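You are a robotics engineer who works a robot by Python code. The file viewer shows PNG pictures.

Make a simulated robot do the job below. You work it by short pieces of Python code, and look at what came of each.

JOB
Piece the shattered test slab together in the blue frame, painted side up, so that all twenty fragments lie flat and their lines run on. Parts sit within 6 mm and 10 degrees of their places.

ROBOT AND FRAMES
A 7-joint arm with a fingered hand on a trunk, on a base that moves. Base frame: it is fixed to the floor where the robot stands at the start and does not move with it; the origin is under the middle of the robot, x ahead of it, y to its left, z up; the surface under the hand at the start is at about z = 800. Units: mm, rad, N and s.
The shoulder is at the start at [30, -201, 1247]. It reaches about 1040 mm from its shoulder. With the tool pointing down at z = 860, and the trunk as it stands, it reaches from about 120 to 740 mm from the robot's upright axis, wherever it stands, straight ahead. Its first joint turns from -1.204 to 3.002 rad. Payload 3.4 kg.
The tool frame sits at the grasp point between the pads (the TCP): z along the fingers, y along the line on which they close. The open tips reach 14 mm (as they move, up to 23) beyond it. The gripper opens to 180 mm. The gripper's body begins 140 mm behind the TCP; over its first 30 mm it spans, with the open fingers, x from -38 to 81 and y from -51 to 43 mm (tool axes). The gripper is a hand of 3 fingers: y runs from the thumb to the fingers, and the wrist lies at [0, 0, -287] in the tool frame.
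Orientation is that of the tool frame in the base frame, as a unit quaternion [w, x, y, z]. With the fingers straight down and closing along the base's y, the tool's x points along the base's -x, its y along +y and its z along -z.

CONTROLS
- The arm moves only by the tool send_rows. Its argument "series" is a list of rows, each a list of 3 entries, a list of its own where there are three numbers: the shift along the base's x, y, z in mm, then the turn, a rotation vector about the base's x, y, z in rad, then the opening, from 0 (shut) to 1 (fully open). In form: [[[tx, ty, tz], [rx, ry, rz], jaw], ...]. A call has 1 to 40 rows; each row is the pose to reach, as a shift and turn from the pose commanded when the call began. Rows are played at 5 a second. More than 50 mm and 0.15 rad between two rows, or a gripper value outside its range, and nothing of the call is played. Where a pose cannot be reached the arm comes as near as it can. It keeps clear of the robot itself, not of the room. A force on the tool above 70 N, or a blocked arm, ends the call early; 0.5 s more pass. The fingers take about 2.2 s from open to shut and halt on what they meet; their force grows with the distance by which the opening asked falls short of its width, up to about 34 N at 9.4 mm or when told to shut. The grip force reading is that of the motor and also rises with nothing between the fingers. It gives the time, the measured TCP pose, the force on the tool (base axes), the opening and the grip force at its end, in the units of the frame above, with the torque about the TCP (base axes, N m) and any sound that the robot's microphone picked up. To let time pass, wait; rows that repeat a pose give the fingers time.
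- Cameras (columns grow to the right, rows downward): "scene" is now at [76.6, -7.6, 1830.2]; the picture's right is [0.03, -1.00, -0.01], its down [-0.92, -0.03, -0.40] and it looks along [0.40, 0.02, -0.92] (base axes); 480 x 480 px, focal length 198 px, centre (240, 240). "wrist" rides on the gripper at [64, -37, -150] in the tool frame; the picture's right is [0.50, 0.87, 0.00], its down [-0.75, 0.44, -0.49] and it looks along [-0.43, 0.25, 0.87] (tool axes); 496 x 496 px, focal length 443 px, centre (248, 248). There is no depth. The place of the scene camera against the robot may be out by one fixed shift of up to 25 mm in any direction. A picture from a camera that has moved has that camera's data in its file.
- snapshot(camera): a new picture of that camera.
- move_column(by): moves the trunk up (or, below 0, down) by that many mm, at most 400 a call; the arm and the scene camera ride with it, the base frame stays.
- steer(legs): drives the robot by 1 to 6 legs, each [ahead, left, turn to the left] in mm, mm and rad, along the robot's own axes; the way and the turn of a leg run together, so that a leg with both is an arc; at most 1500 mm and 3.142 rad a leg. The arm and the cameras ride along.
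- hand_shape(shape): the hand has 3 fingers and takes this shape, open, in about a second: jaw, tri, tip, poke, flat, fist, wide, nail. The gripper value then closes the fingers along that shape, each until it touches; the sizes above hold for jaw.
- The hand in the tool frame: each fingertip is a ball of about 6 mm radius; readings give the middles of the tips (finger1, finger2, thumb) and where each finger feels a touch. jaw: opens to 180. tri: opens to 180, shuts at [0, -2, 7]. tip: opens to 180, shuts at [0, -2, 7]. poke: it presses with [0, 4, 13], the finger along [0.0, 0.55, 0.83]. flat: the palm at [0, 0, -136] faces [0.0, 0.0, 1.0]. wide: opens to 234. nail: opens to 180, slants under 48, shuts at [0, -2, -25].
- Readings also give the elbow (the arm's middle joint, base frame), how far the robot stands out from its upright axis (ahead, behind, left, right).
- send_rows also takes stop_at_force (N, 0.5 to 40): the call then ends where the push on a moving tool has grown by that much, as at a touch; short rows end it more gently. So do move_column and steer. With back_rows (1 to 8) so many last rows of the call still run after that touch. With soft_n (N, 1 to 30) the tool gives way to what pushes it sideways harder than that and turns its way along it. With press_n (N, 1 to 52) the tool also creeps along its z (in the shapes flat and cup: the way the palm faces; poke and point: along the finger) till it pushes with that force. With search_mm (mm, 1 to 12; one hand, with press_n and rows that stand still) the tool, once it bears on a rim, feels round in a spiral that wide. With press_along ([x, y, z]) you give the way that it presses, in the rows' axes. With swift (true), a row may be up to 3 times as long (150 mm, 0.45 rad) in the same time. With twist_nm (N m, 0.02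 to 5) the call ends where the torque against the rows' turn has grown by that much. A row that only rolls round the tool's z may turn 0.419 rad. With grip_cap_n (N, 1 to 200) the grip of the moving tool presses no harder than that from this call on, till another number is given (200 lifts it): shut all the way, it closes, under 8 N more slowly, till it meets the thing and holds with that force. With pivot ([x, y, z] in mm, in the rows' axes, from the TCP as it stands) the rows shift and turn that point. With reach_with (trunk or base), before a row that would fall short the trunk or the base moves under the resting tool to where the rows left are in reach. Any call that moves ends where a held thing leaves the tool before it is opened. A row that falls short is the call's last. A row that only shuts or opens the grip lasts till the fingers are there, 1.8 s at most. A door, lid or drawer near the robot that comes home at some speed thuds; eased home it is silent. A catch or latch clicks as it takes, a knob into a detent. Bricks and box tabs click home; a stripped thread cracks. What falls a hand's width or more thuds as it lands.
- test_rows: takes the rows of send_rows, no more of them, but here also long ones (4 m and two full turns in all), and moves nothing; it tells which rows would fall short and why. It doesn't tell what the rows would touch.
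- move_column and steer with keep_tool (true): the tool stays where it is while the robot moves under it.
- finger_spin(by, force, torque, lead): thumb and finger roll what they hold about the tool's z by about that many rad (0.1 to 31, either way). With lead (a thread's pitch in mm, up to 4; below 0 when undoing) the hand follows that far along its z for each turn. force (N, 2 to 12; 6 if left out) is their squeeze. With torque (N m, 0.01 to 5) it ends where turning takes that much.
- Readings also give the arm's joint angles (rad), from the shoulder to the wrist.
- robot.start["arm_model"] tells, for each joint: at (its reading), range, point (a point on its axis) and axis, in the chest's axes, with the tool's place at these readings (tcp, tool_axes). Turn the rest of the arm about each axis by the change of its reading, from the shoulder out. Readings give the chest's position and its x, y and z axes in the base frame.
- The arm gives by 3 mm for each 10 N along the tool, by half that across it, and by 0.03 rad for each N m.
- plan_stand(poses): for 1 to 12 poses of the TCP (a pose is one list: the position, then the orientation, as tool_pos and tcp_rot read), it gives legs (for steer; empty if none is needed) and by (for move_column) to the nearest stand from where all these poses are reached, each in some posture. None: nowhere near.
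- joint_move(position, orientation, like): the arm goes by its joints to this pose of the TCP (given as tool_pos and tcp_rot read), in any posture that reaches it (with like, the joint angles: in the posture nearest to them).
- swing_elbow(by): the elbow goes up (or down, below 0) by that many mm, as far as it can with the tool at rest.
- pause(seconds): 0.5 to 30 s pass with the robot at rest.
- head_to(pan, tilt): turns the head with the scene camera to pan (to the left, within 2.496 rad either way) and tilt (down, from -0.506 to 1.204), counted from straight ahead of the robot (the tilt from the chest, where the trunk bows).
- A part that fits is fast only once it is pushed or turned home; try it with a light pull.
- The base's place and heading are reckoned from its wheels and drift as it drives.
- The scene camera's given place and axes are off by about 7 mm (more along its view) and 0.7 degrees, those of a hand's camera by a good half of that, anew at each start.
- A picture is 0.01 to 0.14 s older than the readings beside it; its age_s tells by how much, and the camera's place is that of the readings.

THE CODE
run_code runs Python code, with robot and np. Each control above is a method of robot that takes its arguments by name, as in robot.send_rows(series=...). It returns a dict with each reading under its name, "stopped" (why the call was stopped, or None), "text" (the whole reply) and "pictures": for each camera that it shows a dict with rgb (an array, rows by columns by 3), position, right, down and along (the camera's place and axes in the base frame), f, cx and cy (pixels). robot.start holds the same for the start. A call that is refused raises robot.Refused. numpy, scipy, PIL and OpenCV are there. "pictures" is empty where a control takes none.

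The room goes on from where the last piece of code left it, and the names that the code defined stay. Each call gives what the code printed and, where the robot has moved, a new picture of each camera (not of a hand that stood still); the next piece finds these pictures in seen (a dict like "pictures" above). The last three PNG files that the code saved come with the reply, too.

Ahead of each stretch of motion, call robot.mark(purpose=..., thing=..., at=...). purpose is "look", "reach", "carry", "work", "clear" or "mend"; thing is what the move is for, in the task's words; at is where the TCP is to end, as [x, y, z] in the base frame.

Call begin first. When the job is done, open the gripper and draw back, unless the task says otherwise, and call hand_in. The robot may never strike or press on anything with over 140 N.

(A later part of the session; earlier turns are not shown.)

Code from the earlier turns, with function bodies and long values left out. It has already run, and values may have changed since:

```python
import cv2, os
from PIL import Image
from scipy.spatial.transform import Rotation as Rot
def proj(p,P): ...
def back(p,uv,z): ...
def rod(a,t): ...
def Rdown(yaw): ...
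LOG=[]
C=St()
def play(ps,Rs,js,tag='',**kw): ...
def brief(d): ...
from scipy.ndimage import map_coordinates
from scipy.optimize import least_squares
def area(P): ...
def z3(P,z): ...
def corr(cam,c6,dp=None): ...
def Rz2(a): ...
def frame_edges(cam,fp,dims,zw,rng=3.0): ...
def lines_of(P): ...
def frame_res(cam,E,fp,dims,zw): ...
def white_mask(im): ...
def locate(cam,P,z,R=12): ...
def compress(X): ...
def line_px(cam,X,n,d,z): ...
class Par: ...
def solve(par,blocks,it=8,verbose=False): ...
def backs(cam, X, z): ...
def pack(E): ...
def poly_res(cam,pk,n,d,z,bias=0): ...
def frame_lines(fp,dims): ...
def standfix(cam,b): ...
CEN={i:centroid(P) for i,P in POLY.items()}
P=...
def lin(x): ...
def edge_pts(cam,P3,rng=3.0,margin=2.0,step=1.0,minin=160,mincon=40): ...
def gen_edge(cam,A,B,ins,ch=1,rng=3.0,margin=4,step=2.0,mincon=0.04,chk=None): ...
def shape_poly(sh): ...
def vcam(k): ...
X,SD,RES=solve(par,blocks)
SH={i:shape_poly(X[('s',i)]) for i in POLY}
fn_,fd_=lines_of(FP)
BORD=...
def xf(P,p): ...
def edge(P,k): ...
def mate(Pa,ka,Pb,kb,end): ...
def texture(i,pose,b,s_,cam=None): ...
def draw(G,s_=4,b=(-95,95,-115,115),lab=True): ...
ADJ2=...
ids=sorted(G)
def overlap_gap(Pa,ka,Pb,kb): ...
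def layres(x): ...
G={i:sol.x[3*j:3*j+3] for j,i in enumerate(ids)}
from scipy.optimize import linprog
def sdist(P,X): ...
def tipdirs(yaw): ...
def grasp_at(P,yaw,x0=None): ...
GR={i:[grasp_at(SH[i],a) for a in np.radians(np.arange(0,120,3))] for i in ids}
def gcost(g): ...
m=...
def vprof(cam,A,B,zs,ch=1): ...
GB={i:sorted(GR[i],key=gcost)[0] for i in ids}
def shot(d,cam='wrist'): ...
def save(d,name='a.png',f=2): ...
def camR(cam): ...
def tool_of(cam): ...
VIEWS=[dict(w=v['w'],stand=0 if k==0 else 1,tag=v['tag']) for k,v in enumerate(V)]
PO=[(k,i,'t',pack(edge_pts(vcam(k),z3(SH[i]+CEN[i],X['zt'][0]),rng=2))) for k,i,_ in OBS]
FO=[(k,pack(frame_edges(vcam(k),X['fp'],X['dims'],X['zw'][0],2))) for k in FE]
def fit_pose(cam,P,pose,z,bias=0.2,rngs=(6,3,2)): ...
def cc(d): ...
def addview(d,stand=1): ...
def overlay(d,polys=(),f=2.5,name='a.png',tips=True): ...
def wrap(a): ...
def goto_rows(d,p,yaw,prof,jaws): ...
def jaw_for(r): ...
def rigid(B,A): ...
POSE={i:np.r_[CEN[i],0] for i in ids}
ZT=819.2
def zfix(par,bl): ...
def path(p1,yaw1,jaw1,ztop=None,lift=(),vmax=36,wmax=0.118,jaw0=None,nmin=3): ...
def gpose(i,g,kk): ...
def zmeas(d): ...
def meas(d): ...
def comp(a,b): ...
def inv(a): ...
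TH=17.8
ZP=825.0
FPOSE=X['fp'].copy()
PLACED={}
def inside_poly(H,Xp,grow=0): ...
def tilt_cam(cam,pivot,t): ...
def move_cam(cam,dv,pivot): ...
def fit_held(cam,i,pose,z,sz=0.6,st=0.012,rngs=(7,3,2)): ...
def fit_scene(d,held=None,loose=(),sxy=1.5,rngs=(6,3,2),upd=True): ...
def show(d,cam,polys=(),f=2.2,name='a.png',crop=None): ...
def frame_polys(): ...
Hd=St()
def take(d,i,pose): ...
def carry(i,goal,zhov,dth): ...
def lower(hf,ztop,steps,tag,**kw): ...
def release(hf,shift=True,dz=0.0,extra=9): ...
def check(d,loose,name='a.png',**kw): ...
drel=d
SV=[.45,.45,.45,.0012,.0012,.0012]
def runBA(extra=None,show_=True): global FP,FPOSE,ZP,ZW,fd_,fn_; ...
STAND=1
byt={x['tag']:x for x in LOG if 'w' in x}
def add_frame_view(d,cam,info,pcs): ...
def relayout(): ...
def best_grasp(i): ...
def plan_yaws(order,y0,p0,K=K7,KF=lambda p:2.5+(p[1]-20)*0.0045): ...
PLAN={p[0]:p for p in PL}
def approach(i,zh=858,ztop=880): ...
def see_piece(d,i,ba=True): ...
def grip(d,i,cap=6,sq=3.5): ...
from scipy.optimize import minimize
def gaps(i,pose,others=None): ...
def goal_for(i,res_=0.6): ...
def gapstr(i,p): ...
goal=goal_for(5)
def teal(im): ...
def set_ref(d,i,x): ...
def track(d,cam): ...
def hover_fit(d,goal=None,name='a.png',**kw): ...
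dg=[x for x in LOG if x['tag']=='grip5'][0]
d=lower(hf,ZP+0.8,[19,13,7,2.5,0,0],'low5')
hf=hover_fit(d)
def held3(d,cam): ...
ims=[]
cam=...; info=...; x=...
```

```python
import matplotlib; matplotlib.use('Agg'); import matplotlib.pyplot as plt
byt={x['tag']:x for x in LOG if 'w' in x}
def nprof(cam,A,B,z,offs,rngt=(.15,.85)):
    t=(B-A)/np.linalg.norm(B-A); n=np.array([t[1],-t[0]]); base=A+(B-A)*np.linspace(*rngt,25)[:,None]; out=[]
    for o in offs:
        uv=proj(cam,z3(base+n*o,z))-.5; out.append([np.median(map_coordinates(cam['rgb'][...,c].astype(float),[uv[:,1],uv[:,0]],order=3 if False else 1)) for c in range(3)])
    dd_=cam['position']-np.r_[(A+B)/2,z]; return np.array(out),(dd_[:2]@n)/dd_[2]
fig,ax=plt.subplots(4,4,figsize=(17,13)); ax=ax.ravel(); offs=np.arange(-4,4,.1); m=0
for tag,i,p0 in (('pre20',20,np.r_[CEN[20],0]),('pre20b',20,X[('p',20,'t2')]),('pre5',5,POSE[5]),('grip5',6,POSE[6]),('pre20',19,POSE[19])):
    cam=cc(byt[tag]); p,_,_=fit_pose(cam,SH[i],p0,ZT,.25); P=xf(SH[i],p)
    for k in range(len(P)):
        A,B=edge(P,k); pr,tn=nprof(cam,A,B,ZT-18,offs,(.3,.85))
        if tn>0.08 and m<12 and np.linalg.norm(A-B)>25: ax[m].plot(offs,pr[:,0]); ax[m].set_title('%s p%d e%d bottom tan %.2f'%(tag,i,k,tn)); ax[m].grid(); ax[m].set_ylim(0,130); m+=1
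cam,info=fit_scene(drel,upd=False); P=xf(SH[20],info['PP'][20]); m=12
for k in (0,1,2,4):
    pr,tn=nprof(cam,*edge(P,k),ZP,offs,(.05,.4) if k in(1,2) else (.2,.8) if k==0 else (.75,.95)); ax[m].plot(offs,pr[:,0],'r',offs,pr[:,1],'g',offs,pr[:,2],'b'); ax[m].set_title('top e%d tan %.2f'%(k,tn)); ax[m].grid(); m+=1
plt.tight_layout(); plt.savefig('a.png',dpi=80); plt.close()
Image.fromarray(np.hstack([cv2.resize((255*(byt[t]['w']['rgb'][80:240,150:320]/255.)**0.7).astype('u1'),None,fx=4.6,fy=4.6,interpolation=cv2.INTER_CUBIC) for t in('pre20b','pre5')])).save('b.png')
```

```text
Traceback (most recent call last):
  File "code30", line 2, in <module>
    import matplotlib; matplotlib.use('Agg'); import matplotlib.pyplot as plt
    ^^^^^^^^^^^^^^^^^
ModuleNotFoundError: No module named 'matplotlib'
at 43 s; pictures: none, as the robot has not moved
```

```python
byt={x['tag']:x for x in LOG if 'w' in x}
def nprof(cam,A,B,z,offs,rngt=(.15,.85)):
    t=(B-A)/np.linalg.norm(B-A); n=np.array([t[1],-t[0]]); base=A+(B-A)*np.linspace(*rngt,25)[:,None]; out=[]; im=cam['rgb'].astype(float)
    for o in offs:
        uv=proj(cam,z3(base+n*o,z))-.5; out.append([np.median(map_coordinates(im[...,c],[uv[:,1],uv[:,0]],order=1)) for c in range(3)])
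    dd_=cam['position']-np.r_[(A+B)/2,z]; return np.array(out),(dd_[:2]@n)/dd_[2]
def plot(offs,pr,title,ymax):
    im=np.full((280,400,3),255,'u1')
    for o in range(-4,5): cv2.line(im,(int(200+o*50),0),(int(200+o*50),280),(0,0,0) if o==0 else (210,210,210),1)
    for c,col in enumerate(((255,0,0),(0,160,0),(0,0,255))): cv2.polylines(im,[np.c_[200+offs*50,275-pr[:,c]/ymax*250].astype('i4')],False,col,1,cv2.LINE_AA)
    cv2.putText(im,title,(5,16),0,.5,(0,0,0),1); cv2.rectangle(im,(0,0),(399,279),(0,0,0),1); return im
offs=np.arange(-4,4,.1); T_=[]
for tag,i,p0 in (('pre20',20,np.r_[CEN[20],0]),('pre20b',20,X[('p',20,'t2')]),('pre5',5,POSE[5]),('grip5',6,POSE[6]),('pre20',19,POSE[19])):
    cam=cc(byt[tag]); p,_,_=fit_pose(cam,SH[i],p0,ZT,.25); P=xf(SH[i],p)
    for k in range(len(P)):
        A,B=edge(P,k); pr,tn=nprof(cam,A,B,ZT-18,offs,(.3,.85))
        if tn>0.08 and len(T_)<12 and np.linalg.norm(A-B)>25: T_.append(plot(offs,pr,'%s p%d e%d bottom tan %.2f'%(tag,i,k,tn),130))
while len(T_)<12: T_.append(T_[0]*0)
cam,info=fit_scene(drel,upd=False); P=xf(SH[20],info['PP'][20])
for k in (0,1,2,4):
    pr,tn=nprof(cam,*edge(P,k),ZP,offs,(.05,.4) if k in(1,2) else (.2,.8) if k==0 else (.75,.95)); T_.append(plot(offs,pr,'top e%d tan %.2f'%(k,tn),255))
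Image.fromarray(np.vstack([np.hstack(T_[4*k:4*k+4]) for k in range(4)])).save('a.png')
Image.fromarray(np.hstack([cv2.resize((255*(byt[t]['w']['rgb'][80:240,150:320]/255.)**0.7).astype('u1'),None,fx=4.6,fy=4.6,interpolation=cv2.INTER_CUBIC) for t in('pre20b','pre5')])).save('b.png')
```

```text
at 43 s; pictures: a.png, b.png
```

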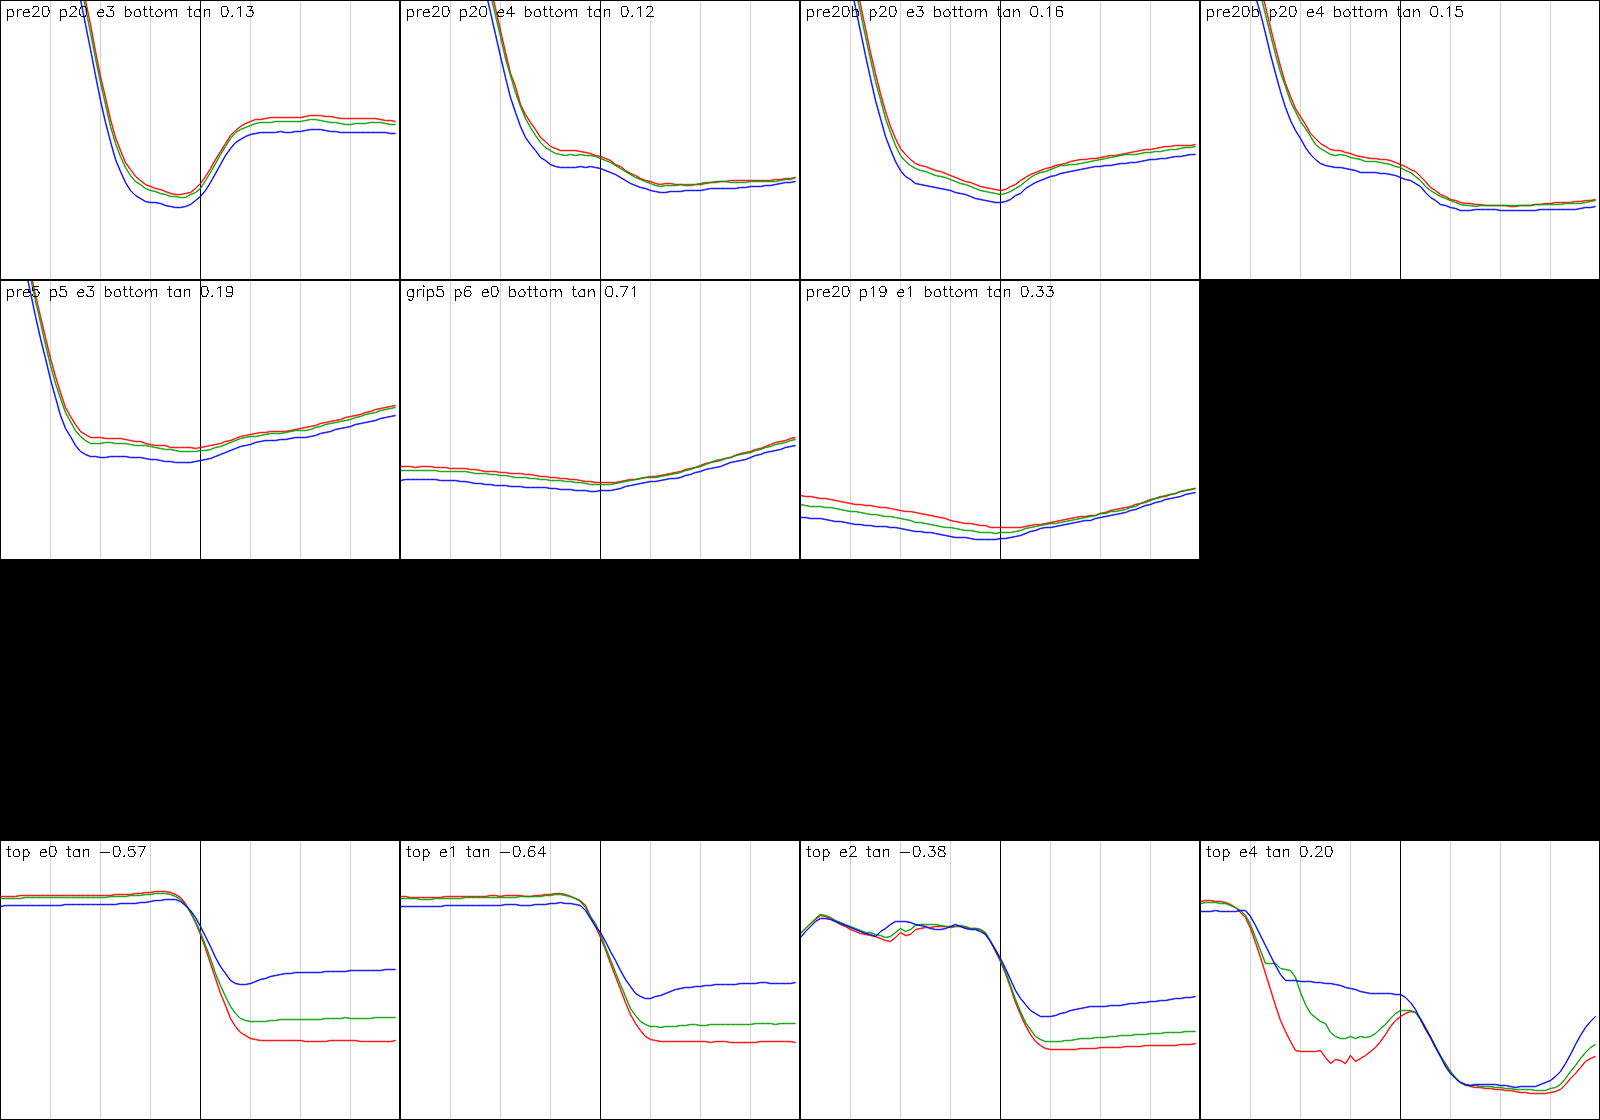

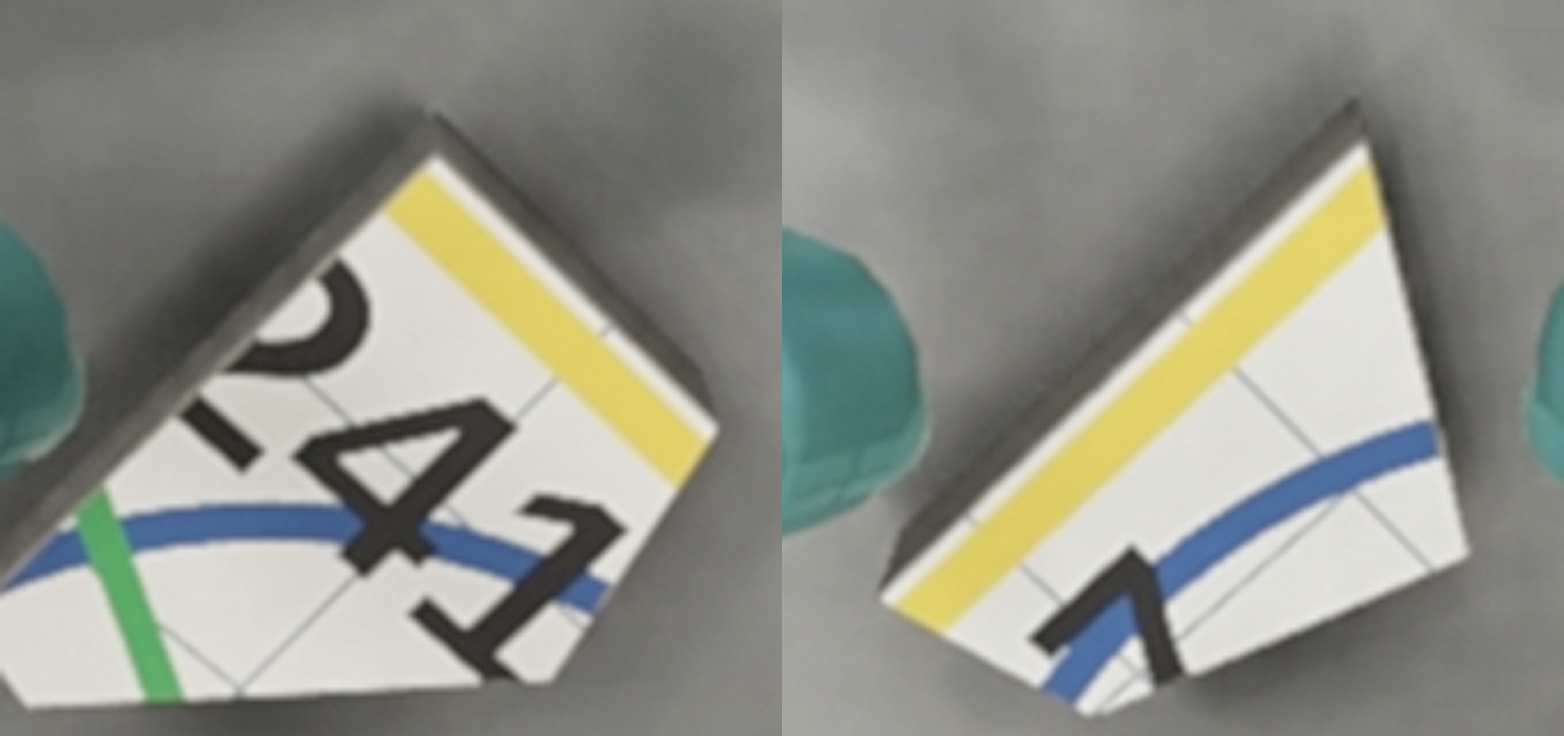

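```python
HID=0.9
def lin_gaps():
    """rows: (a, b or None, g0, Ja, Jb) for each end of each shared edge, about the nominal layout"""
    rows=[]; E3=np.diag([1e-3,1e-3,1e-5])
    for a,ka,b,kb in ADJ2:
        f=lambda pa,pb:overlap_gap(xf(SH[a],pa),ka,xf(SH[b],pb),kb)[0]; g0=f(G[a],G[b])
        Ja=np.array([(f(G[a]+e,G[b])-g0)/e.max() for e in E3]).T; Jb=np.array([(f(G[a],G[b]+e)-g0)/e.max() for e in E3]).T
        for m in range(2): rows.append((a,b,g0[m]-HID,Ja[m],Jb[m]))
    for i,l in BORD.items():
        for k,w in l:
            f=lambda p:np.array([fd_[w]-v@fn_[w] for v in edge(xf(SH[i],p),k)]); g0=f(G[i]); J=np.array([(f(G[i]+e)-g0)/e.max() for e in E3]).T
            for m in range(2): rows.append((i,None,g0[m]-HID,J[m],None))
    return rows
def needs_drop(i,earlier):
    B=xf(GB[i]['B'],G[i]); return [j for j in earlier if sdist(xf(SH[j],G[j]),B)[0].min()<6.5]
def plan_lp(order,gmin=0.35,push=0.6,verbose=True,dmax=3.2):
    rows=lin_gaps(); done=[i for i in PLACED if i not in order]; rank={i:-1 for i in done}; rank.update({i:k for k,i in enumerate(order)})
    nv=[0]; lo=[];hi=[];cost=[]
    def var(l,h,c=0): lo.append(l);hi.append(h);cost.append(c); nv[0]+=1; return nv[0]-1
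    A=[];b=[]
    def ge(terms,rhs): A.append([(j,-c) for j,c in terms]); b.append(-rhs)
    def absc(terms,off,w):
        t=var(0,None,w); ge([(t,1)]+terms,off); ge([(t,1)]+[(j,-c) for j,c in terms],-off)
    cur={i:np.r_[PLACED[i][:2]-G[i][:2],wrap(PLACED[i][2]-G[i][2])] for i in done}
    F={i:[var(-dmax-1,dmax+1),var(-dmax-1,dmax+1),var(-.07,.07)] if i in done else [var(-dmax,dmax),var(-dmax,dmax),var(-.04,.04)] for i in ids}
    for i in ids:
        for m,sc in enumerate((1,1,30)):
            if i in done: absc([(F[i][m],sc)],cur[i][m]*sc,push*3)
            else: absc([(F[i][m],sc)],0,0.02 if m<2 else 0.15)
    I={i:[var(None,None) for _ in range(3)] for i in order}; Cc={}
    for i in order:
        Cc[i]=[var(-3,1.0,-8),var(0,.5,-3),var(0,.5,-1),var(0,.4,-.4)]
        for m,sc in enumerate((1,1,30)): absc([(I[i][m],sc),(F[i][m],-sc)],0,0.03 if m<2 else .1)
    drop={i:needs_drop(i,[j for j in ids if rank[j]<rank[i]]) for i in order}
    T=lambda V_,J:[(V_[m],J[m]) for m in range(3)]
    for a,b_,g0,Ja,Jb in rows:
        both=a in done and (b_ is None or b_ in done)
        gm=-0.3 if both else (0.7 if (b_ is None and drop[a]) else gmin)
        sl=var(0,None,20); ge(T(F[a],Ja)+(T(F[b_],Jb) if b_ else [])+[(sl,1)],gm-g0)
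        if both: continue
        if b_ is None: ge(T(I[a],Ja)+[(c,-1) for c in Cc[a]],-g0)
        else:
            (l,Jl),(e,Je)=((a,Ja),(b_,Jb)) if rank[a]>rank[b_] else ((b_,Jb),(a,Ja))
            ge(T(I[l],Jl)+T(F[e],Je)+[(c,-1) for c in Cc[l]],-g0)
    M=np.zeros((len(A),nv[0]))
    for r_,t in enumerate(A):
        for j,c in t: M[r_,j]+=c
    r=linprog(cost,A_ub=M,b_ub=b,bounds=list(zip(lo,hi)),method='highs'); x=r.x
    out={i:dict(fin=G[i]+x[F[i]],ins=G[i]+x[I[i]],c=x[Cc[i]].sum(),drop=drop[i]) for i in order}
    if verbose:
        print('LP',round(r.fun,1),' '.join('%d%s:c%.1f(%.1f,%.1f)'%(i,'D' if drop[i] else '',out[i]['c'],*x[F[i]][:2]) for i in order))
        mv={i:(x[F[i]]-cur[i]).round(2).tolist() for i in done if np.abs((x[F[i]]-cur[i])*[1,1,30]).max()>.15}
        if mv: print('  wants moved',mv)
    return out
for o in ([5,7,3,1,2,4,8,13,14,12,11,18,16,6,17,9,15,19,10],[5,7,3,1,4,2,8,13,11,12,14,18,17,16,15,6,19,9,10],[5,7,17,11,13,4,8,12,14,18,16,6,9,19,15,2,3,1,10],[5,7,3,2,4,1,13,8,14,12,11,17,18,15,19,9,6,16,10],[5,18,7,16,3,6,14,2,17,4,1,11,13,12,8,9,15,19,10],[5,7,18,16,17,2,3,6,14,4,1,11,12,13,8,15,9,19,10]):
    LP=plan_lp(o)
for i in (3,7,1,2,4,11,13,8,12,14):
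    bst={}
    for g in GR[i]:
        key=''.join(map(str,sorted(g['k'])))
        if key not in bst or gcost(g)<gcost(bst[key]): bst[key]=g
    print(i,{k:(round(gcost(g),2),round(g['w'],2),g['mu']) for k,g in bst.items() if gcost(g)<2.2})
```

```text
LP -179.7 5:c2.4(0.6,0.7) 7D:c1.0(0.2,-0.6) 3D:c2.4(0.3,-0.2) 1:c2.4(-0.6,-0.6) 2D:c2.4(1.0,0.2) 4:c2.4(-0.0,0.4) 8D:c2.4(-0.3,-0.9) 13D:c1.5(-0.3,-1.1) 14D:c2.4(0.9,-0.2) 12D:c1.5(-1.0,-0.1) 11D:c1.2(0.6,0.2) 18D:c2.4(-0.1,0.6) 16D:c2.4(1.1,0.4) 6D:c1.7(2.4,0.2) 17D:c1.0(-0.5,0.4) 9D:c1.7(2.7,-2.4) 15D:c2.4(-0.4,-0.3) 19D:c1.9(-0.2,-2.0) 10D:c1.4(0.2,-0.2)
  wants moved {20: [0.5, -0.23, -0.0]}
LP -180.0 5:c2.4(0.6,0.7) 7D:c1.0(0.2,-0.7) 3D:c2.4(0.3,-0.0) 1:c2.4(-0.6,-0.6) 4:c2.4(-0.0,0.4) 2D:c2.4(1.0,0.2) 8D:c2.4(-0.3,-0.9) 13D:c1.5(-0.3,-1.1) 11D:c1.2(0.6,0.2) 12D:c2.4(-1.7,0.4) 14D:c1.4(0.6,-0.3) 18D:c2.4(-0.2,0.5) 17D:c1.0(-0.0,0.2) 16D:c2.4(1.2,0.4) 15D:c2.4(-0.1,-0.0) 6D:c2.0(2.2,0.3) 19D:c2.4(-0.9,-0.4) 9D:c1.5(-1.3,-0.3) 10D:c1.5(0.2,-0.4)
  wants moved {20: [0.47, -0.31, 0.0]}
LP -171.0 5:c2.4(0.5,0.9) 7D:c1.0(0.2,-0.7) 17:c2.4(-0.4,-0.2) 11:c1.0(0.2,0.6) 13:c2.4(-0.6,-0.3) 4D:c1.1(0.3,-0.3) 8:c2.4(-0.6,-0.1) 12:c2.4(0.0,-0.3) 14:c2.4(0.1,-0.6) 18D:c2.4(-0.4,0.4) 16D:c2.4(0.7,0.8) 6D:c1.5(1.4,0.8) 9D:c1.7(1.8,-1.0) 19D:c1.5(-0.2,-2.8) 15D:c1.8(-0.7,-1.7) 2D:c1.0(0.2,-0.1) 3D:c1.0(-0.0,0.1) 1D:c1.0(0.1,0.0) 10D:c0.7(0.6,-0.1)
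  wants moved {20: [0.0, -0.22, -0.0]}
LP -179.2 5:c2.4(0.6,0.5) 7D:c1.0(0.2,-0.7) 3D:c2.4(0.3,-0.2) 2D:c2.4(1.0,0.2) 4:c2.4(-0.6,-0.1) 1:c2.4(-0.4,-0.6) 13D:c2.4(-0.3,0.5) 8D:c1.0(-0.3,0.1) 14D:c2.4(0.9,-0.2) 12D:c1.5(-1.4,0.3) 11D:c1.5(0.3,0.2) 17D:c1.0(0.1,0.7) 18D:c2.4(0.7,0.3) 15D:c2.4(-0.4,0.5) 19D:c2.4(-0.8,0.5) 9D:c2.4(-2.1,-0.0) 6D:c1.9(-2.5,-2.8) 16D:c2.2(0.4,-1.8) 10D:c1.7(0.0,-0.2)
  wants moved {20: [1.15, -0.36, 0.0]}
LP -180.2 5:c2.4(0.6,0.8) 18D:c2.4(-0.0,-0.1) 7D:c1.0(0.2,-0.7) 16D:c2.4(0.9,0.7) 3D:c2.4(0.3,1.4) 6D:c2.4(1.0,1.3) 14D:c1.3(1.6,-0.3) 2D:c2.4(1.0,0.2) 17D:c2.4(0.1,0.3) 4:c2.4(0.3,0.7) 1:c2.4(-0.6,-0.6) 11D:c1.0(0.8,-0.1) 13D:c2.4(-0.3,1.5) 12D:c1.8(-0.8,-0.2) 8D:c1.3(-0.3,1.3) 9D:c1.8(0.9,-1.6) 15D:c2.4(-0.9,1.6) 19D:c2.0(-1.3,2.1) 10D:c1.0(-1.1,-0.0)
  wants moved {20: [0.02, -0.29, 0.0]}
LP -177.0 5:c2.4(0.6,0.7) 7D:c1.0(0.2,-0.7) 18D:c2.4(-0.4,-0.0) 16D:c2.4(0.4,0.8) 17D:c2.4(0.1,-0.2) 2D:c1.0(0.9,-0.0) 3D:c2.4(0.3,1.0) 6D:c2.4(1.2,1.0) 14D:c1.2(1.4,-0.3) 4:c2.4(0.3,0.7) 1:c2.4(-0.6,-0.6) 11D:c1.0(0.8,-0.1) 12D:c1.7(-1.0,-0.1) 13D:c2.4(-0.3,1.5) 8D:c1.3(-0.3,1.6) 15D:c2.4(-0.8,1.8) 9D:c2.0(0.8,-1.6) 19D:c2.0(-1.0,1.8) 10D:c1.0(-0.8,-0.4)
  wants moved {20: [0.41, -0.35, 0.0]}
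3 {'024': (np.float64(0.88), np.float64(0.26), 0.1), '124': (np.float64(1.98), np.float64(0.15), 0.4), '023': (np.float64(1.97), np.float64(0.12), 0.1)}
7 {'013': (np.float64(1.07), np.float64(0.32), 0.2), '023': (np.float64(1.51), np.float64(0.17), 0.02), '123': (np.float64(1.35), np.float64(0.31), 0.3)}
1 {'023': (np.float64(1.45), np.float64(0.21), 0.3), '034': (np.float64(1.09), np.float64(0.22), 0.2)}
2 {'013': (np.float64(0.98), np.float64(0.13), 0.2), '123': (np.float64(1.71), np.float64(0.1), 0.3)}
4 {'023': (np.float64(0.15), np.float64(0.27), 0.02), '123': (np.float64(2.09), np.float64(0.31), 0.4)}
11 {'123': (np.float64(0.32), np.float64(0.21), 0.02)}
13 {'024': (np.float64(0.42), np.float64(0.31), 0.1), '013': (np.float64(1.97), np.float64(0.3), 0.1)}
8 {'023': (np.float64(0.67), np.float64(0.12), 0.1)}
12 {'012': (np.float64(1.29), np.float64(0.28), 0.3), '023': (np.float64(1.93), np.float64(0.25), 0.1), '123': (np.float64(1.34), np.float64(0.2), 0.1)}
14 {'023': (np.float64(0.3), np.float64(0.29), 0.02), '123': (np.float64(1.95), np.float64(0.25), 0.3)}
at 43 s; pictures: none, as the robot has not moved
```

```python
import time, random
_lg=lin_gaps; _rows=_lg(); lin_gaps=lambda:_rows
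_nd=needs_drop; ND={i:set(_nd(i,[j for j in ids if j!=i])) for i in ids}
def needs_drop(i,earlier): return [j for j in earlier if j in ND[i]]
print(ND)
def score(o):
    LP=plan_lp(o,verbose=False); return sum(np.exp(-(v['c']-1)/0.5) for v in LP.values())+sum(0.25 if i in BORD else 0.1 for i,v in LP.items() if v['drop'])
def valid(o):
    p={i:k for k,i in enumerate(o)}; return o[0]==5 and o[-1]==10 and max(p[9],p[12])<min(p[1],p[2],p[3])
def search(o,ok,T):
    t0=time.time(); s0=score(o); n=0
    while time.time()-t0<T:
        o2=list(o); a=random.randrange(1,len(o)); e=o2.pop(a); o2.insert(random.randrange(1,len(o)),e)
        if o2==o or not ok(o2): continue
        s1=score(o2); n+=1
        if s1<=s0+0.01: o,s0=o2,s1
    return o,s0,n
random.seed(1)
o1=search([5,7,12,9,14,3,1,2,4,8,13,11,17,18,15,19,6,16,10],valid,25); print(o1); plan_lp(o1[0])
o2=search([5,7,3,2,4,1,13,8,14,12,11,17,18,15,19,9,6,16,10],lambda o:True,25); print(o2); plan_lp(o2[0]);
```

```text
{1: {12}, 2: {11, 7}, 3: {5, 14}, 4: {11, 13}, 5: {16, 3}, 6: {16, 9, 14}, 7: {20}, 8: {1, 19}, 9: {19, 12, 6}, 10: {6, 15, 17, 18, 19}, 11: {2, 4}, 12: {1, 9, 14}, 13: {4, 15}, 14: {3, 6}, 15: {17, 19, 13}, 16: {18, 5, 6}, 17: {18, 2, 11, 15}, 18: {16, 17, 10, 20}, 19: {8, 9, 15}, 20: {18, 7}}
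([5, 11, 4, 17, 13, 8, 15, 12, 18, 19, 14, 9, 2, 16, 3, 6, 7, 1, 10], np.float64(7.354259577844759), 1470)
LP -179.8 5:c2.4(0.6,0.8) 11:c2.4(0.3,0.6) 4D:c2.4(1.3,-0.5) 17D:c2.4(-0.4,-0.2) 13D:c2.4(-0.2,0.3) 8:c2.4(-0.6,0.6) 15D:c2.4(-1.0,0.5) 12:c2.4(-0.3,-0.1) 18D:c2.4(-0.7,0.7) 19D:c2.4(-0.0,0.9) 14:c2.4(-0.2,-0.6) 9D:c2.4(-1.6,0.5) 2D:c1.5(-0.3,-0.0) 16D:c2.4(1.2,0.5) 3D:c1.3(0.2,-0.3) 6D:c1.5(0.1,-0.8) 7D:c1.0(-0.1,0.0) 1D:c1.0(0.0,0.0) 10D:c1.0(0.7,-0.4)
  wants moved {20: [0.0, -0.21, -0.0]}
([5, 8, 2, 15, 16, 11, 4, 7, 1, 12, 18, 17, 13, 19, 9, 10, 6, 14, 3], np.float64(5.891343193471707), 1380)
LP -184.0 5:c2.4(0.6,0.8) 8:c2.4(-0.6,-1.1) 2:c2.4(-0.1,0.5) 15:c2.4(-1.9,-2.6) 16D:c2.4(1.2,0.4) 11D:c2.4(0.4,0.2) 4D:c2.4(1.0,-0.0) 7D:c1.0(-0.1,0.0) 1:c2.4(-0.6,-0.6) 12D:c2.4(-0.9,-0.1) 18D:c2.4(-0.2,0.4) 17D:c1.9(0.3,0.9) 13D:c1.1(0.1,-0.1) 19D:c2.4(-0.7,-2.2) 9D:c2.4(-0.0,-1.2) 10D:c1.5(-0.0,1.1) 6D:c2.4(-0.3,1.7) 14D:c2.4(-1.2,-0.0) 3D:c1.7(-0.7,0.7)
  wants moved {20: [0.23, -0.22, -0.0]}
at 43 s; pictures: none, as the robot has not moved
```

```python
ORDER=[5,7,3,1,2,4,8,13,14,12,11,18,16,6,17,9,15,19,10]
def gapstr(i,p): return ' '.join('%s%s:%.1f/%.1f'%(j,'*' if j in PLACED else '',*(gp-HID)) for j,gp in gaps(i,p) if j in PLACED or isinstance(j,str))
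def mingap(i,p): return min([(gp-HID).min() for j,gp in gaps(i,p) if j in PLACED or isinstance(j,str)]+[9])
def hover_fit(d,name='a.png',**kw):
    """pose of the held piece's bottom face against the frame"""
    i=Hd.i; x,u,rms=track(d,cc(d))
    cam,info=fit_scene(d,(i,x[:3],x[3]),**kw); dv=info['dv']; tp2=tool_of(d['w'])[0]+dv[:3]
    x,u,rms=track(d,cam); xm=x[:3].copy(); xm[:2]-=x[4:6]*18; now=comp(inv(FPOSE),xm)
    print(d['tag'],d['stopped'] or '','F',d.get('mean force') or d['force'],'dv',dv.round(3),'nf',len(info['fedges']),'rms',max(info['rms'].values()),'tool-cmd',(tp2-C.p).round(2))
    print('  top z %.2f (+%.1f) h %.1f tilt'%(x[3],x[3]-ZP,tp2[2]-x[3]),x[4:].round(3),'slip',u.round(2),'rms %.1f'%rms,'| off',(now[:2]-G[i][:2]).round(2),round(np.degrees(wrap(now[2]-G[i][2])),1),'| gaps',gapstr(i,now))
    show(d,cam,frame_polys()+[(z3(xf(SH[i],x[:3]),x[3]),(255,0,255))]+[(z3(xf(SH[j],p),ZP),(0,255,255)) for j,p in info['PP'].items()],name=name,f=1.8)
    return dict(x=np.r_[xm,x[3:]],tp=tp2,cam=cam,info=info,now=now,u=u)
def shift_for(hf,goal):
    gw=comp(FPOSE,goal); x,tp=hf['x'],hf['tp']; dth=wrap(gw[2]-x[2]); return (gw[:2]+Rz2(dth)@(tp[:2]-x[:2]))-tp[:2],dth
def steps(rows,tag,js=None,**kw):
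    """rows: (dx,dy,dz,dyaw) from the present command"""
    ps=[C.p+np.array(r_[:3]) for r_ in rows]; Rs=[Rdown(C.yaw+r_[3]) for r_ in rows]; ny=C.yaw+rows[-1][3]
    d=play(ps,Rs,js or [C.jaw]*len(ps),tag=tag,**kw); C.yaw=ny
    if d['stopped']: C.R=Rdown(ny); C.p=np.r_[ps[-1][:2],d['tool_pos'][2]]
    d['cmd']=np.r_[C.p,C.yaw]; shot(d); return d
hf=hover_fit(d,name=None); LP=plan_lp(ORDER)
ins=LP[5]['fin']+[-1.4,-0.6,0]; dxy,dth=shift_for(hf,ins); print(dxy,dth,gapstr(5,ins))
robot.mark(purpose='mend',thing='fragment 5',at=[float(v) for v in np.r_[hf['tp'][:2]+dxy,828.4]])
dz=828.6-(C.p[2]+0.75)
d=steps([(0,0,5,0),(*dxy,5,dth),(*dxy,5,dth),(*dxy,dz+1.5,dth),(*dxy,dz,dth),(*dxy,dz,dth),(*dxy,dz,dth)],'low5b'); hf=hover_fit(d)
```

```text
low5  F [-1.3, -0.9, 4.8] dv [ 1.539  1.082 -0.474 -0.002  0.004 -0.   ] nf 9 rms 0.7 tool-cmd [0.63 2.59 3.82]
  top z 830.31 (+5.2) h 1.9 tilt [-0.124 -0.006] slip [-1.07 -0.52  1.17  0.12 -0.02  0.03] rms 7.7 | off [2.12 1.14] 1.2 | gaps 20*:0.3/0.8 w0:-1.9/-0.5
LP -179.7 5:c2.4(0.6,0.7) 7D:c1.0(0.2,-0.6) 3D:c2.4(0.3,-0.2) 1:c2.4(-0.6,-0.6) 2D:c2.4(1.0,0.2) 4:c2.4(-0.0,0.4) 8D:c2.4(-0.3,-0.9) 13D:c1.5(-0.3,-1.1) 14D:c2.4(0.9,-0.2) 12D:c1.5(-1.0,-0.1) 11D:c1.2(0.6,0.2) 18D:c2.4(-0.1,0.6) 16D:c2.4(1.1,0.4) 6D:c1.7(2.4,0.2) 17D:c1.0(-0.5,0.4) 9D:c1.7(2.7,-2.4) 15D:c2.4(-0.4,-0.3) 19D:c1.9(-0.2,-2.0) 10D:c1.4(0.2,-0.2)
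  wants moved {20: [0.5, -0.25, -0.0]}
[-3.068  -0.9007] -0.021803845659523535 20*:1.0/1.0 w0:1.8/1.8
low5b  F [0.3, -0.36, -0.35] dv [ 0.774  2.207  0.275 -0.001  0.003  0.001] nf 8 rms 0.8 tool-cmd [1.14 2.56 0.87]
  top z 826.32 (+1.2) h 2.4 tilt [-0.064 -0.018] slip [-1.    0.73  0.73  0.07  0.01  0.01] rms 8.1 | off [-0.15  0.51] -0.5 | gaps 20*:1.0/0.8 w0:1.4/0.9
at 45 s; pictures: scene, wrist, a.png
```

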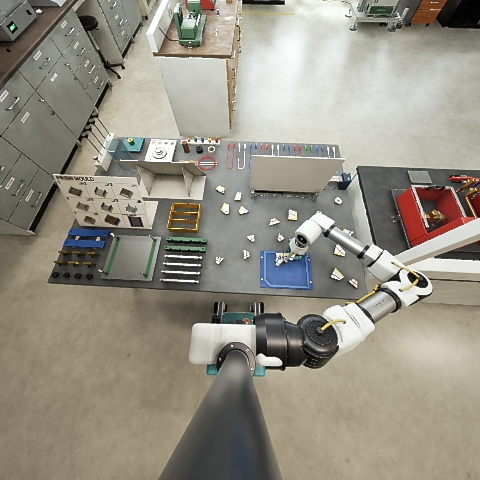

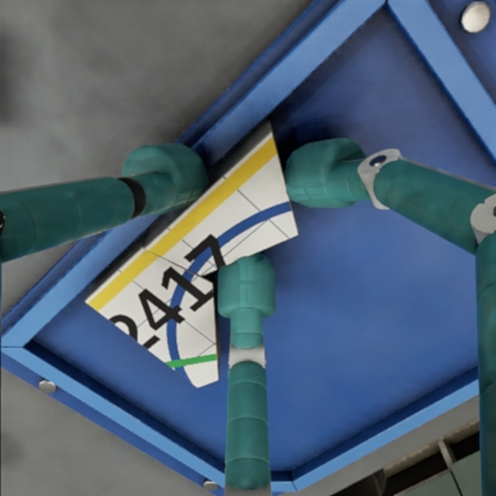

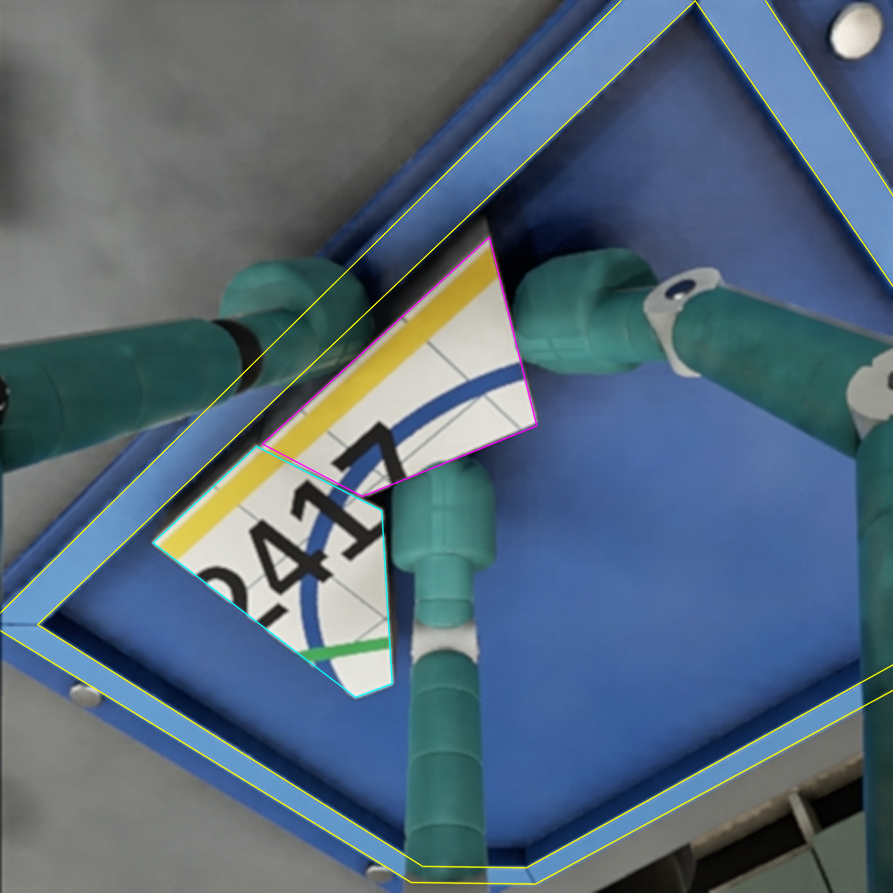

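```python
def snug_release(hf,goal,dz=0,extra=8,shift=True):
    i=Hd.i; dxy,dth=shift_for(hf,goal); jo=(C.last['finger_gap']+extra)/180
    if not shift or (np.linalg.norm(dxy)<0.35 and abs(dth)<0.008): rows=[(0,0,0,0)]; js=[jo]; exp=hf['now']
    else: rows=[(*dxy,dz,dth)]*4; js=[C.jaw]*3+[jo]; exp=goal
    print('  shift',dxy.round(2),round(dth,3),len(rows))
    d=steps(rows,'rel%d'%i,js); PLACED[i]=np.array(exp); return d
def check(d,loose,name='a.png',**kw):
    cam,info=fit_scene(d,None,loose,**kw)
    print(d['tag'],'F',d.get('mean force') or d['force'],'gap',d['finger_gap'],'dv',info['dv'].round(3),'nf',len(info['fedges']),info['rms'],'tool-cmd',(tool_of(d['w'])[0]+info['dv'][:3]-C.p).round(2))
    for i in loose:
        x,res=fit_held(cam,i,info['PP'][i],ZP,sz=2,st=.05,rngs=(3,2))
        print('  ',i,'off',(PLACED[i][:2]-G[i][:2]).round(2),round(np.degrees(wrap(PLACED[i][2]-G[i][2])),1),'gaps',gapstr(i,PLACED[i]),'| z %+.2f'%(x[3]-ZP),'tilt',x[4:].round(3))
    show(d,cam,frame_polys()+[(z3(xf(SH[j],p),ZP),(255,0,255) if j in loose else (0,255,255)) for j,p in info['PP'].items()],name=name,f=1.8); return cam,info
robot.mark(purpose='carry',thing='fragment 5',at=[float(v) for v in hf['tp']])
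d=snug_release(hf,LP[5]['fin']+[0.3,0.1,0]); cam,info=check(d,[5,20])
```

```text
shift [1.14 0.25] 0.008 4
rel5 F [-0.36, 0.15, -0.25] gap 42.4 dv [ 0.996  1.545  0.237 -0.001  0.002  0.002] nf 8 {'F': 0.8, 20: 0.2, 5: 0.5} tool-cmd [1.18 1.97 1.42]
   5 off [0.61 0.3 ] 0.0 gaps 20*:1.2/1.2 w0:0.4/0.4 | z +0.00 tilt [-0.006 -0.004]
   20 off [-0.89  0.26] -0.0 gaps 5*:1.2/1.2 w0:1.8/1.9 | z -0.01 tilt [-0.001  0.002]
at 46 s; pictures: scene, wrist, a.png
```

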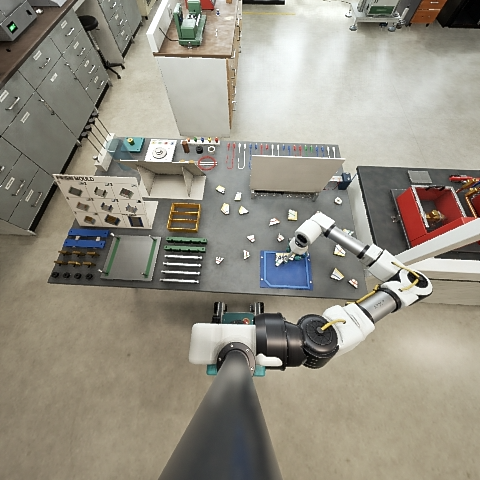

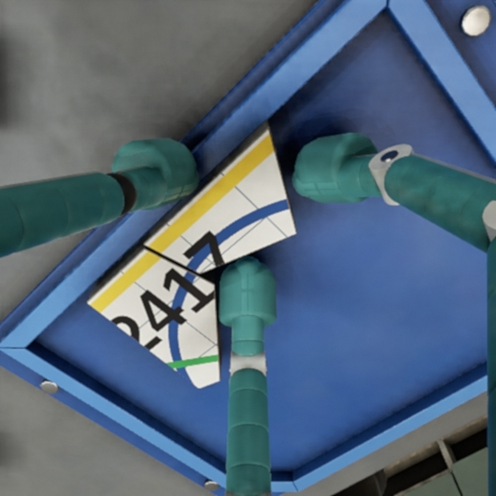

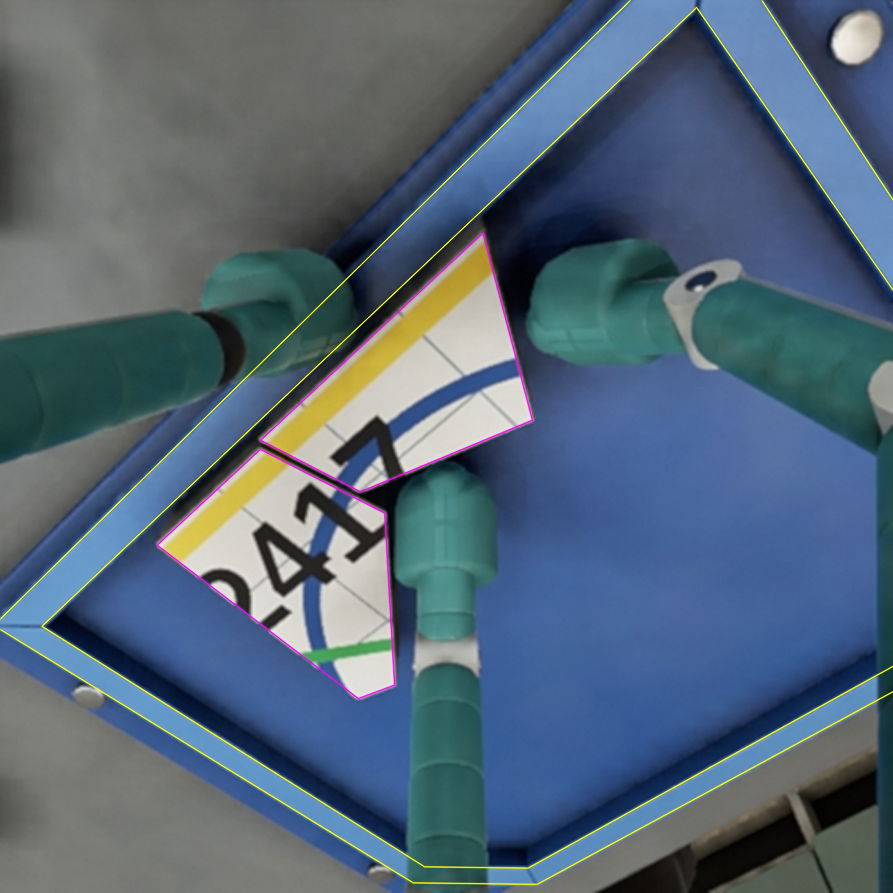

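```python
k=addview(d,STAND); FO.append((k,info['pkf']))
st20=[st for kk,i,st,_ in PO if i==20 and st[0]=='p'][0]
PO.append((k,20,st20,pack(edge_pts(cam,z3(xf(SH[20],info['PP'][20]),ZP),rng=2)))); PO.append((k,5,'p',pack(edge_pts(cam,z3(xf(SH[5],info['PP'][5]),ZP),rng=2)))); X[('p',5,'p')]=info['PP'][5]
drel5=d
RES=runBA(); print([round(float(np.sqrt(np.mean(r**2))),1) for r in RES][-12:])
# try lens terms
def lens_test():
    par=Par()
    for key in X:
        if key=='c': par.add(key,X[key],[3,3,3,.005,.005,.005],0)
        elif key=='zt': par.add(key,X[key],.02)
        elif key=='b1': par.add(key,X[key],1e-4)
        elif key[0]=='v': par.add(key,X[key],SV,0)
        elif key[0]=='p' and key[2]=='t': par.add(key,X[key],[.001,.001,1e-5])
        elif key in('bias','biasf'): par.add(key,X[key],.15,.15)
        else: par.add(key,X[key],10)
    par.add('L',np.zeros(4),[.05,.01,2,2]); bl=[]
    def und(pk,L):
        u=(pk[0]-248-L[2:])/443; return (248+443*u*(1+L[1]+L[0]*(u**2).sum(1,keepdims=True)),pk[1],pk[2])
    for k,i,st,pk in PO:
        def fn(c,v,b,sh,p,z,bias,L,k=k,pk=pk):
            m=len(sh)//2; n=np.c_[np.cos(sh[:m]+p[2]),np.sin(sh[:m]+p[2])]
            return poly_res(standfix(corr(VIEWS[k]['w'],c,v),b),und(pk,L),n,sh[m:]+n@p[:2],z[0],bias[0])
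        bl.append((['c',('v',k),'b%d'%VIEWS[k]['stand'],('s',i),('p',i,st),'zt' if st[0]=='t' else 'zp','bias','L'],fn))
    for k,pk in FO:
        def fn(c,v,b,fp,dm,zw,bias,L,k=k,pk=pk): return poly_res(standfix(corr(VIEWS[k]['w'],c,v),b),und(pk,L),*frame_lines(fp,dm),zw[0],bias[0])*0.6
        bl.append((['c',('v',k),'b%d'%VIEWS[k]['stand'],'fp','dims','zw','biasf','L'],fn))
    Xn,Sn,RS=solve(par,bl)
    for k in ['L','c','zw','zp','dims','bias','biasf']: print(k,Xn[k],Sn[k])
    print([round(float(np.sqrt(np.mean(r**2))),1) for r in RS][-12:]); return Xn,RS
Xn,RS=lens_test()
for (k,pk),r_ in zip(FO,RES[-len(FO):]): print(VIEWS[k]['tag'],[(int(e),round(float(v),2)) for e,v in zip(pk[1],r_/pk[2]/.6)])
```

```text
c [ 0.9721  0.2791  2.0883 -0.0039 -0.0044  0.0059] +- [0.219  0.2504 0.2304 0.0006 0.0007 0.0009]
zw [814.8919] +- [0.1819]
zp [825.1813] +- [0.1956]
fp [493.5936  -5.007   -0.0345] +- [0.2189 0.2162 0.001 ]
dims [211.8324 171.8362  24.695    9.0105] +- [0.204  0.1796 0.1827 0.0457]
bias [0.3076] +- [0.0338]
biasf [0.2989] +- [0.045]
[0.2, 0.2, 0.4, 0.4, 0.3, 0.8, 0.6, 0.8, 1.4, 2.0, 1.7, 0.9]
L [ 0.0003 -0.0004 -0.5206  0.4831] [0.0014 0.002  0.5047 0.5929]
c [ 0.8537  0.412   1.8714 -0.0046 -0.0052  0.0063] [0.253  0.2943 0.4982 0.0012 0.001  0.001 ]
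zw [814.924] [0.1912]
zp [825.2069] [0.2018]
dims [211.9027 171.8893  24.7264   9.0073] [0.2583 0.2308 0.1876 0.0468]
bias [0.3111] [0.0349]
biasf [0.3066] [0.0452]
[0.2, 0.3, 0.4, 0.4, 0.3, 0.7, 0.6, 0.8, 1.4, 2.0, 1.7, 0.9]
start [(0, -0.13), (0, -0.15), (1, -0.2), (1, -0.21), (3, -0.24), (3, -0.31), (4, -0.1), (4, -0.06), (6, -0.03), (6, -0.14), (8, -0.15), (8, -0.16), (9, -0.05), (9, -0.2)]
drive1p [(0, -0.05), (0, -0.14), (1, -0.17), (1, -0.05), (4, -0.11), (4, 0.02), (5, -0.02), (5, -0.17), (6, -0.09), (6, -0.05), (9, -0.06), (9, -0.04)]
look3 [(0, -0.19), (0, -0.17), (1, -0.25), (1, -0.04), (2, -0.07), (2, -0.06), (3, -0.0), (3, -0.02), (5, -0.16), (5, -0.14), (6, -0.17), (6, -0.18), (7, -0.0), (7, 0.01)]
hov20 [(0, 0.28), (0, -0.11), (1, -0.21), (1, 0.23), (3, 0.03), (3, -0.08), (4, 0.18), (4, 0.31), (5, 0.4), (5, -0.15), (6, -0.18), (6, 0.13), (9, 0.05), (9, 0.33)]
low20 [(0, 0.36), (0, -0.16), (1, -0.31), (1, 0.28), (3, 0.11), (3, -0.1), (4, 0.1), (4, 0.46), (5, 0.84), (5, -0.28), (6, -0.18), (6, 0.17), (9, 0.1), (9, 0.36)]
rel20 [(0, 0.36), (0, -0.05), (1, -0.34), (1, 0.29), (3, 0.1), (3, -0.1), (4, 0.09), (4, 0.44), (5, 0.52), (5, -0.05), (6, -0.14), (6, 0.11), (9, 0.11), (9, 0.38)]
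rel5 [(0, 0.15), (0, 0.18), (1, 0.03), (1, 0.15), (2, 0.02), (2, 0.19), (3, 0.12), (3, -0.0), (4, -0.27), (4, -0.21), (5, 0.06), (5, 0.11), (6, 0.07), (6, 0.23), (9, -0.13), (9, -0.24)]
at 46 s; pictures: none, as the robot has not moved
```

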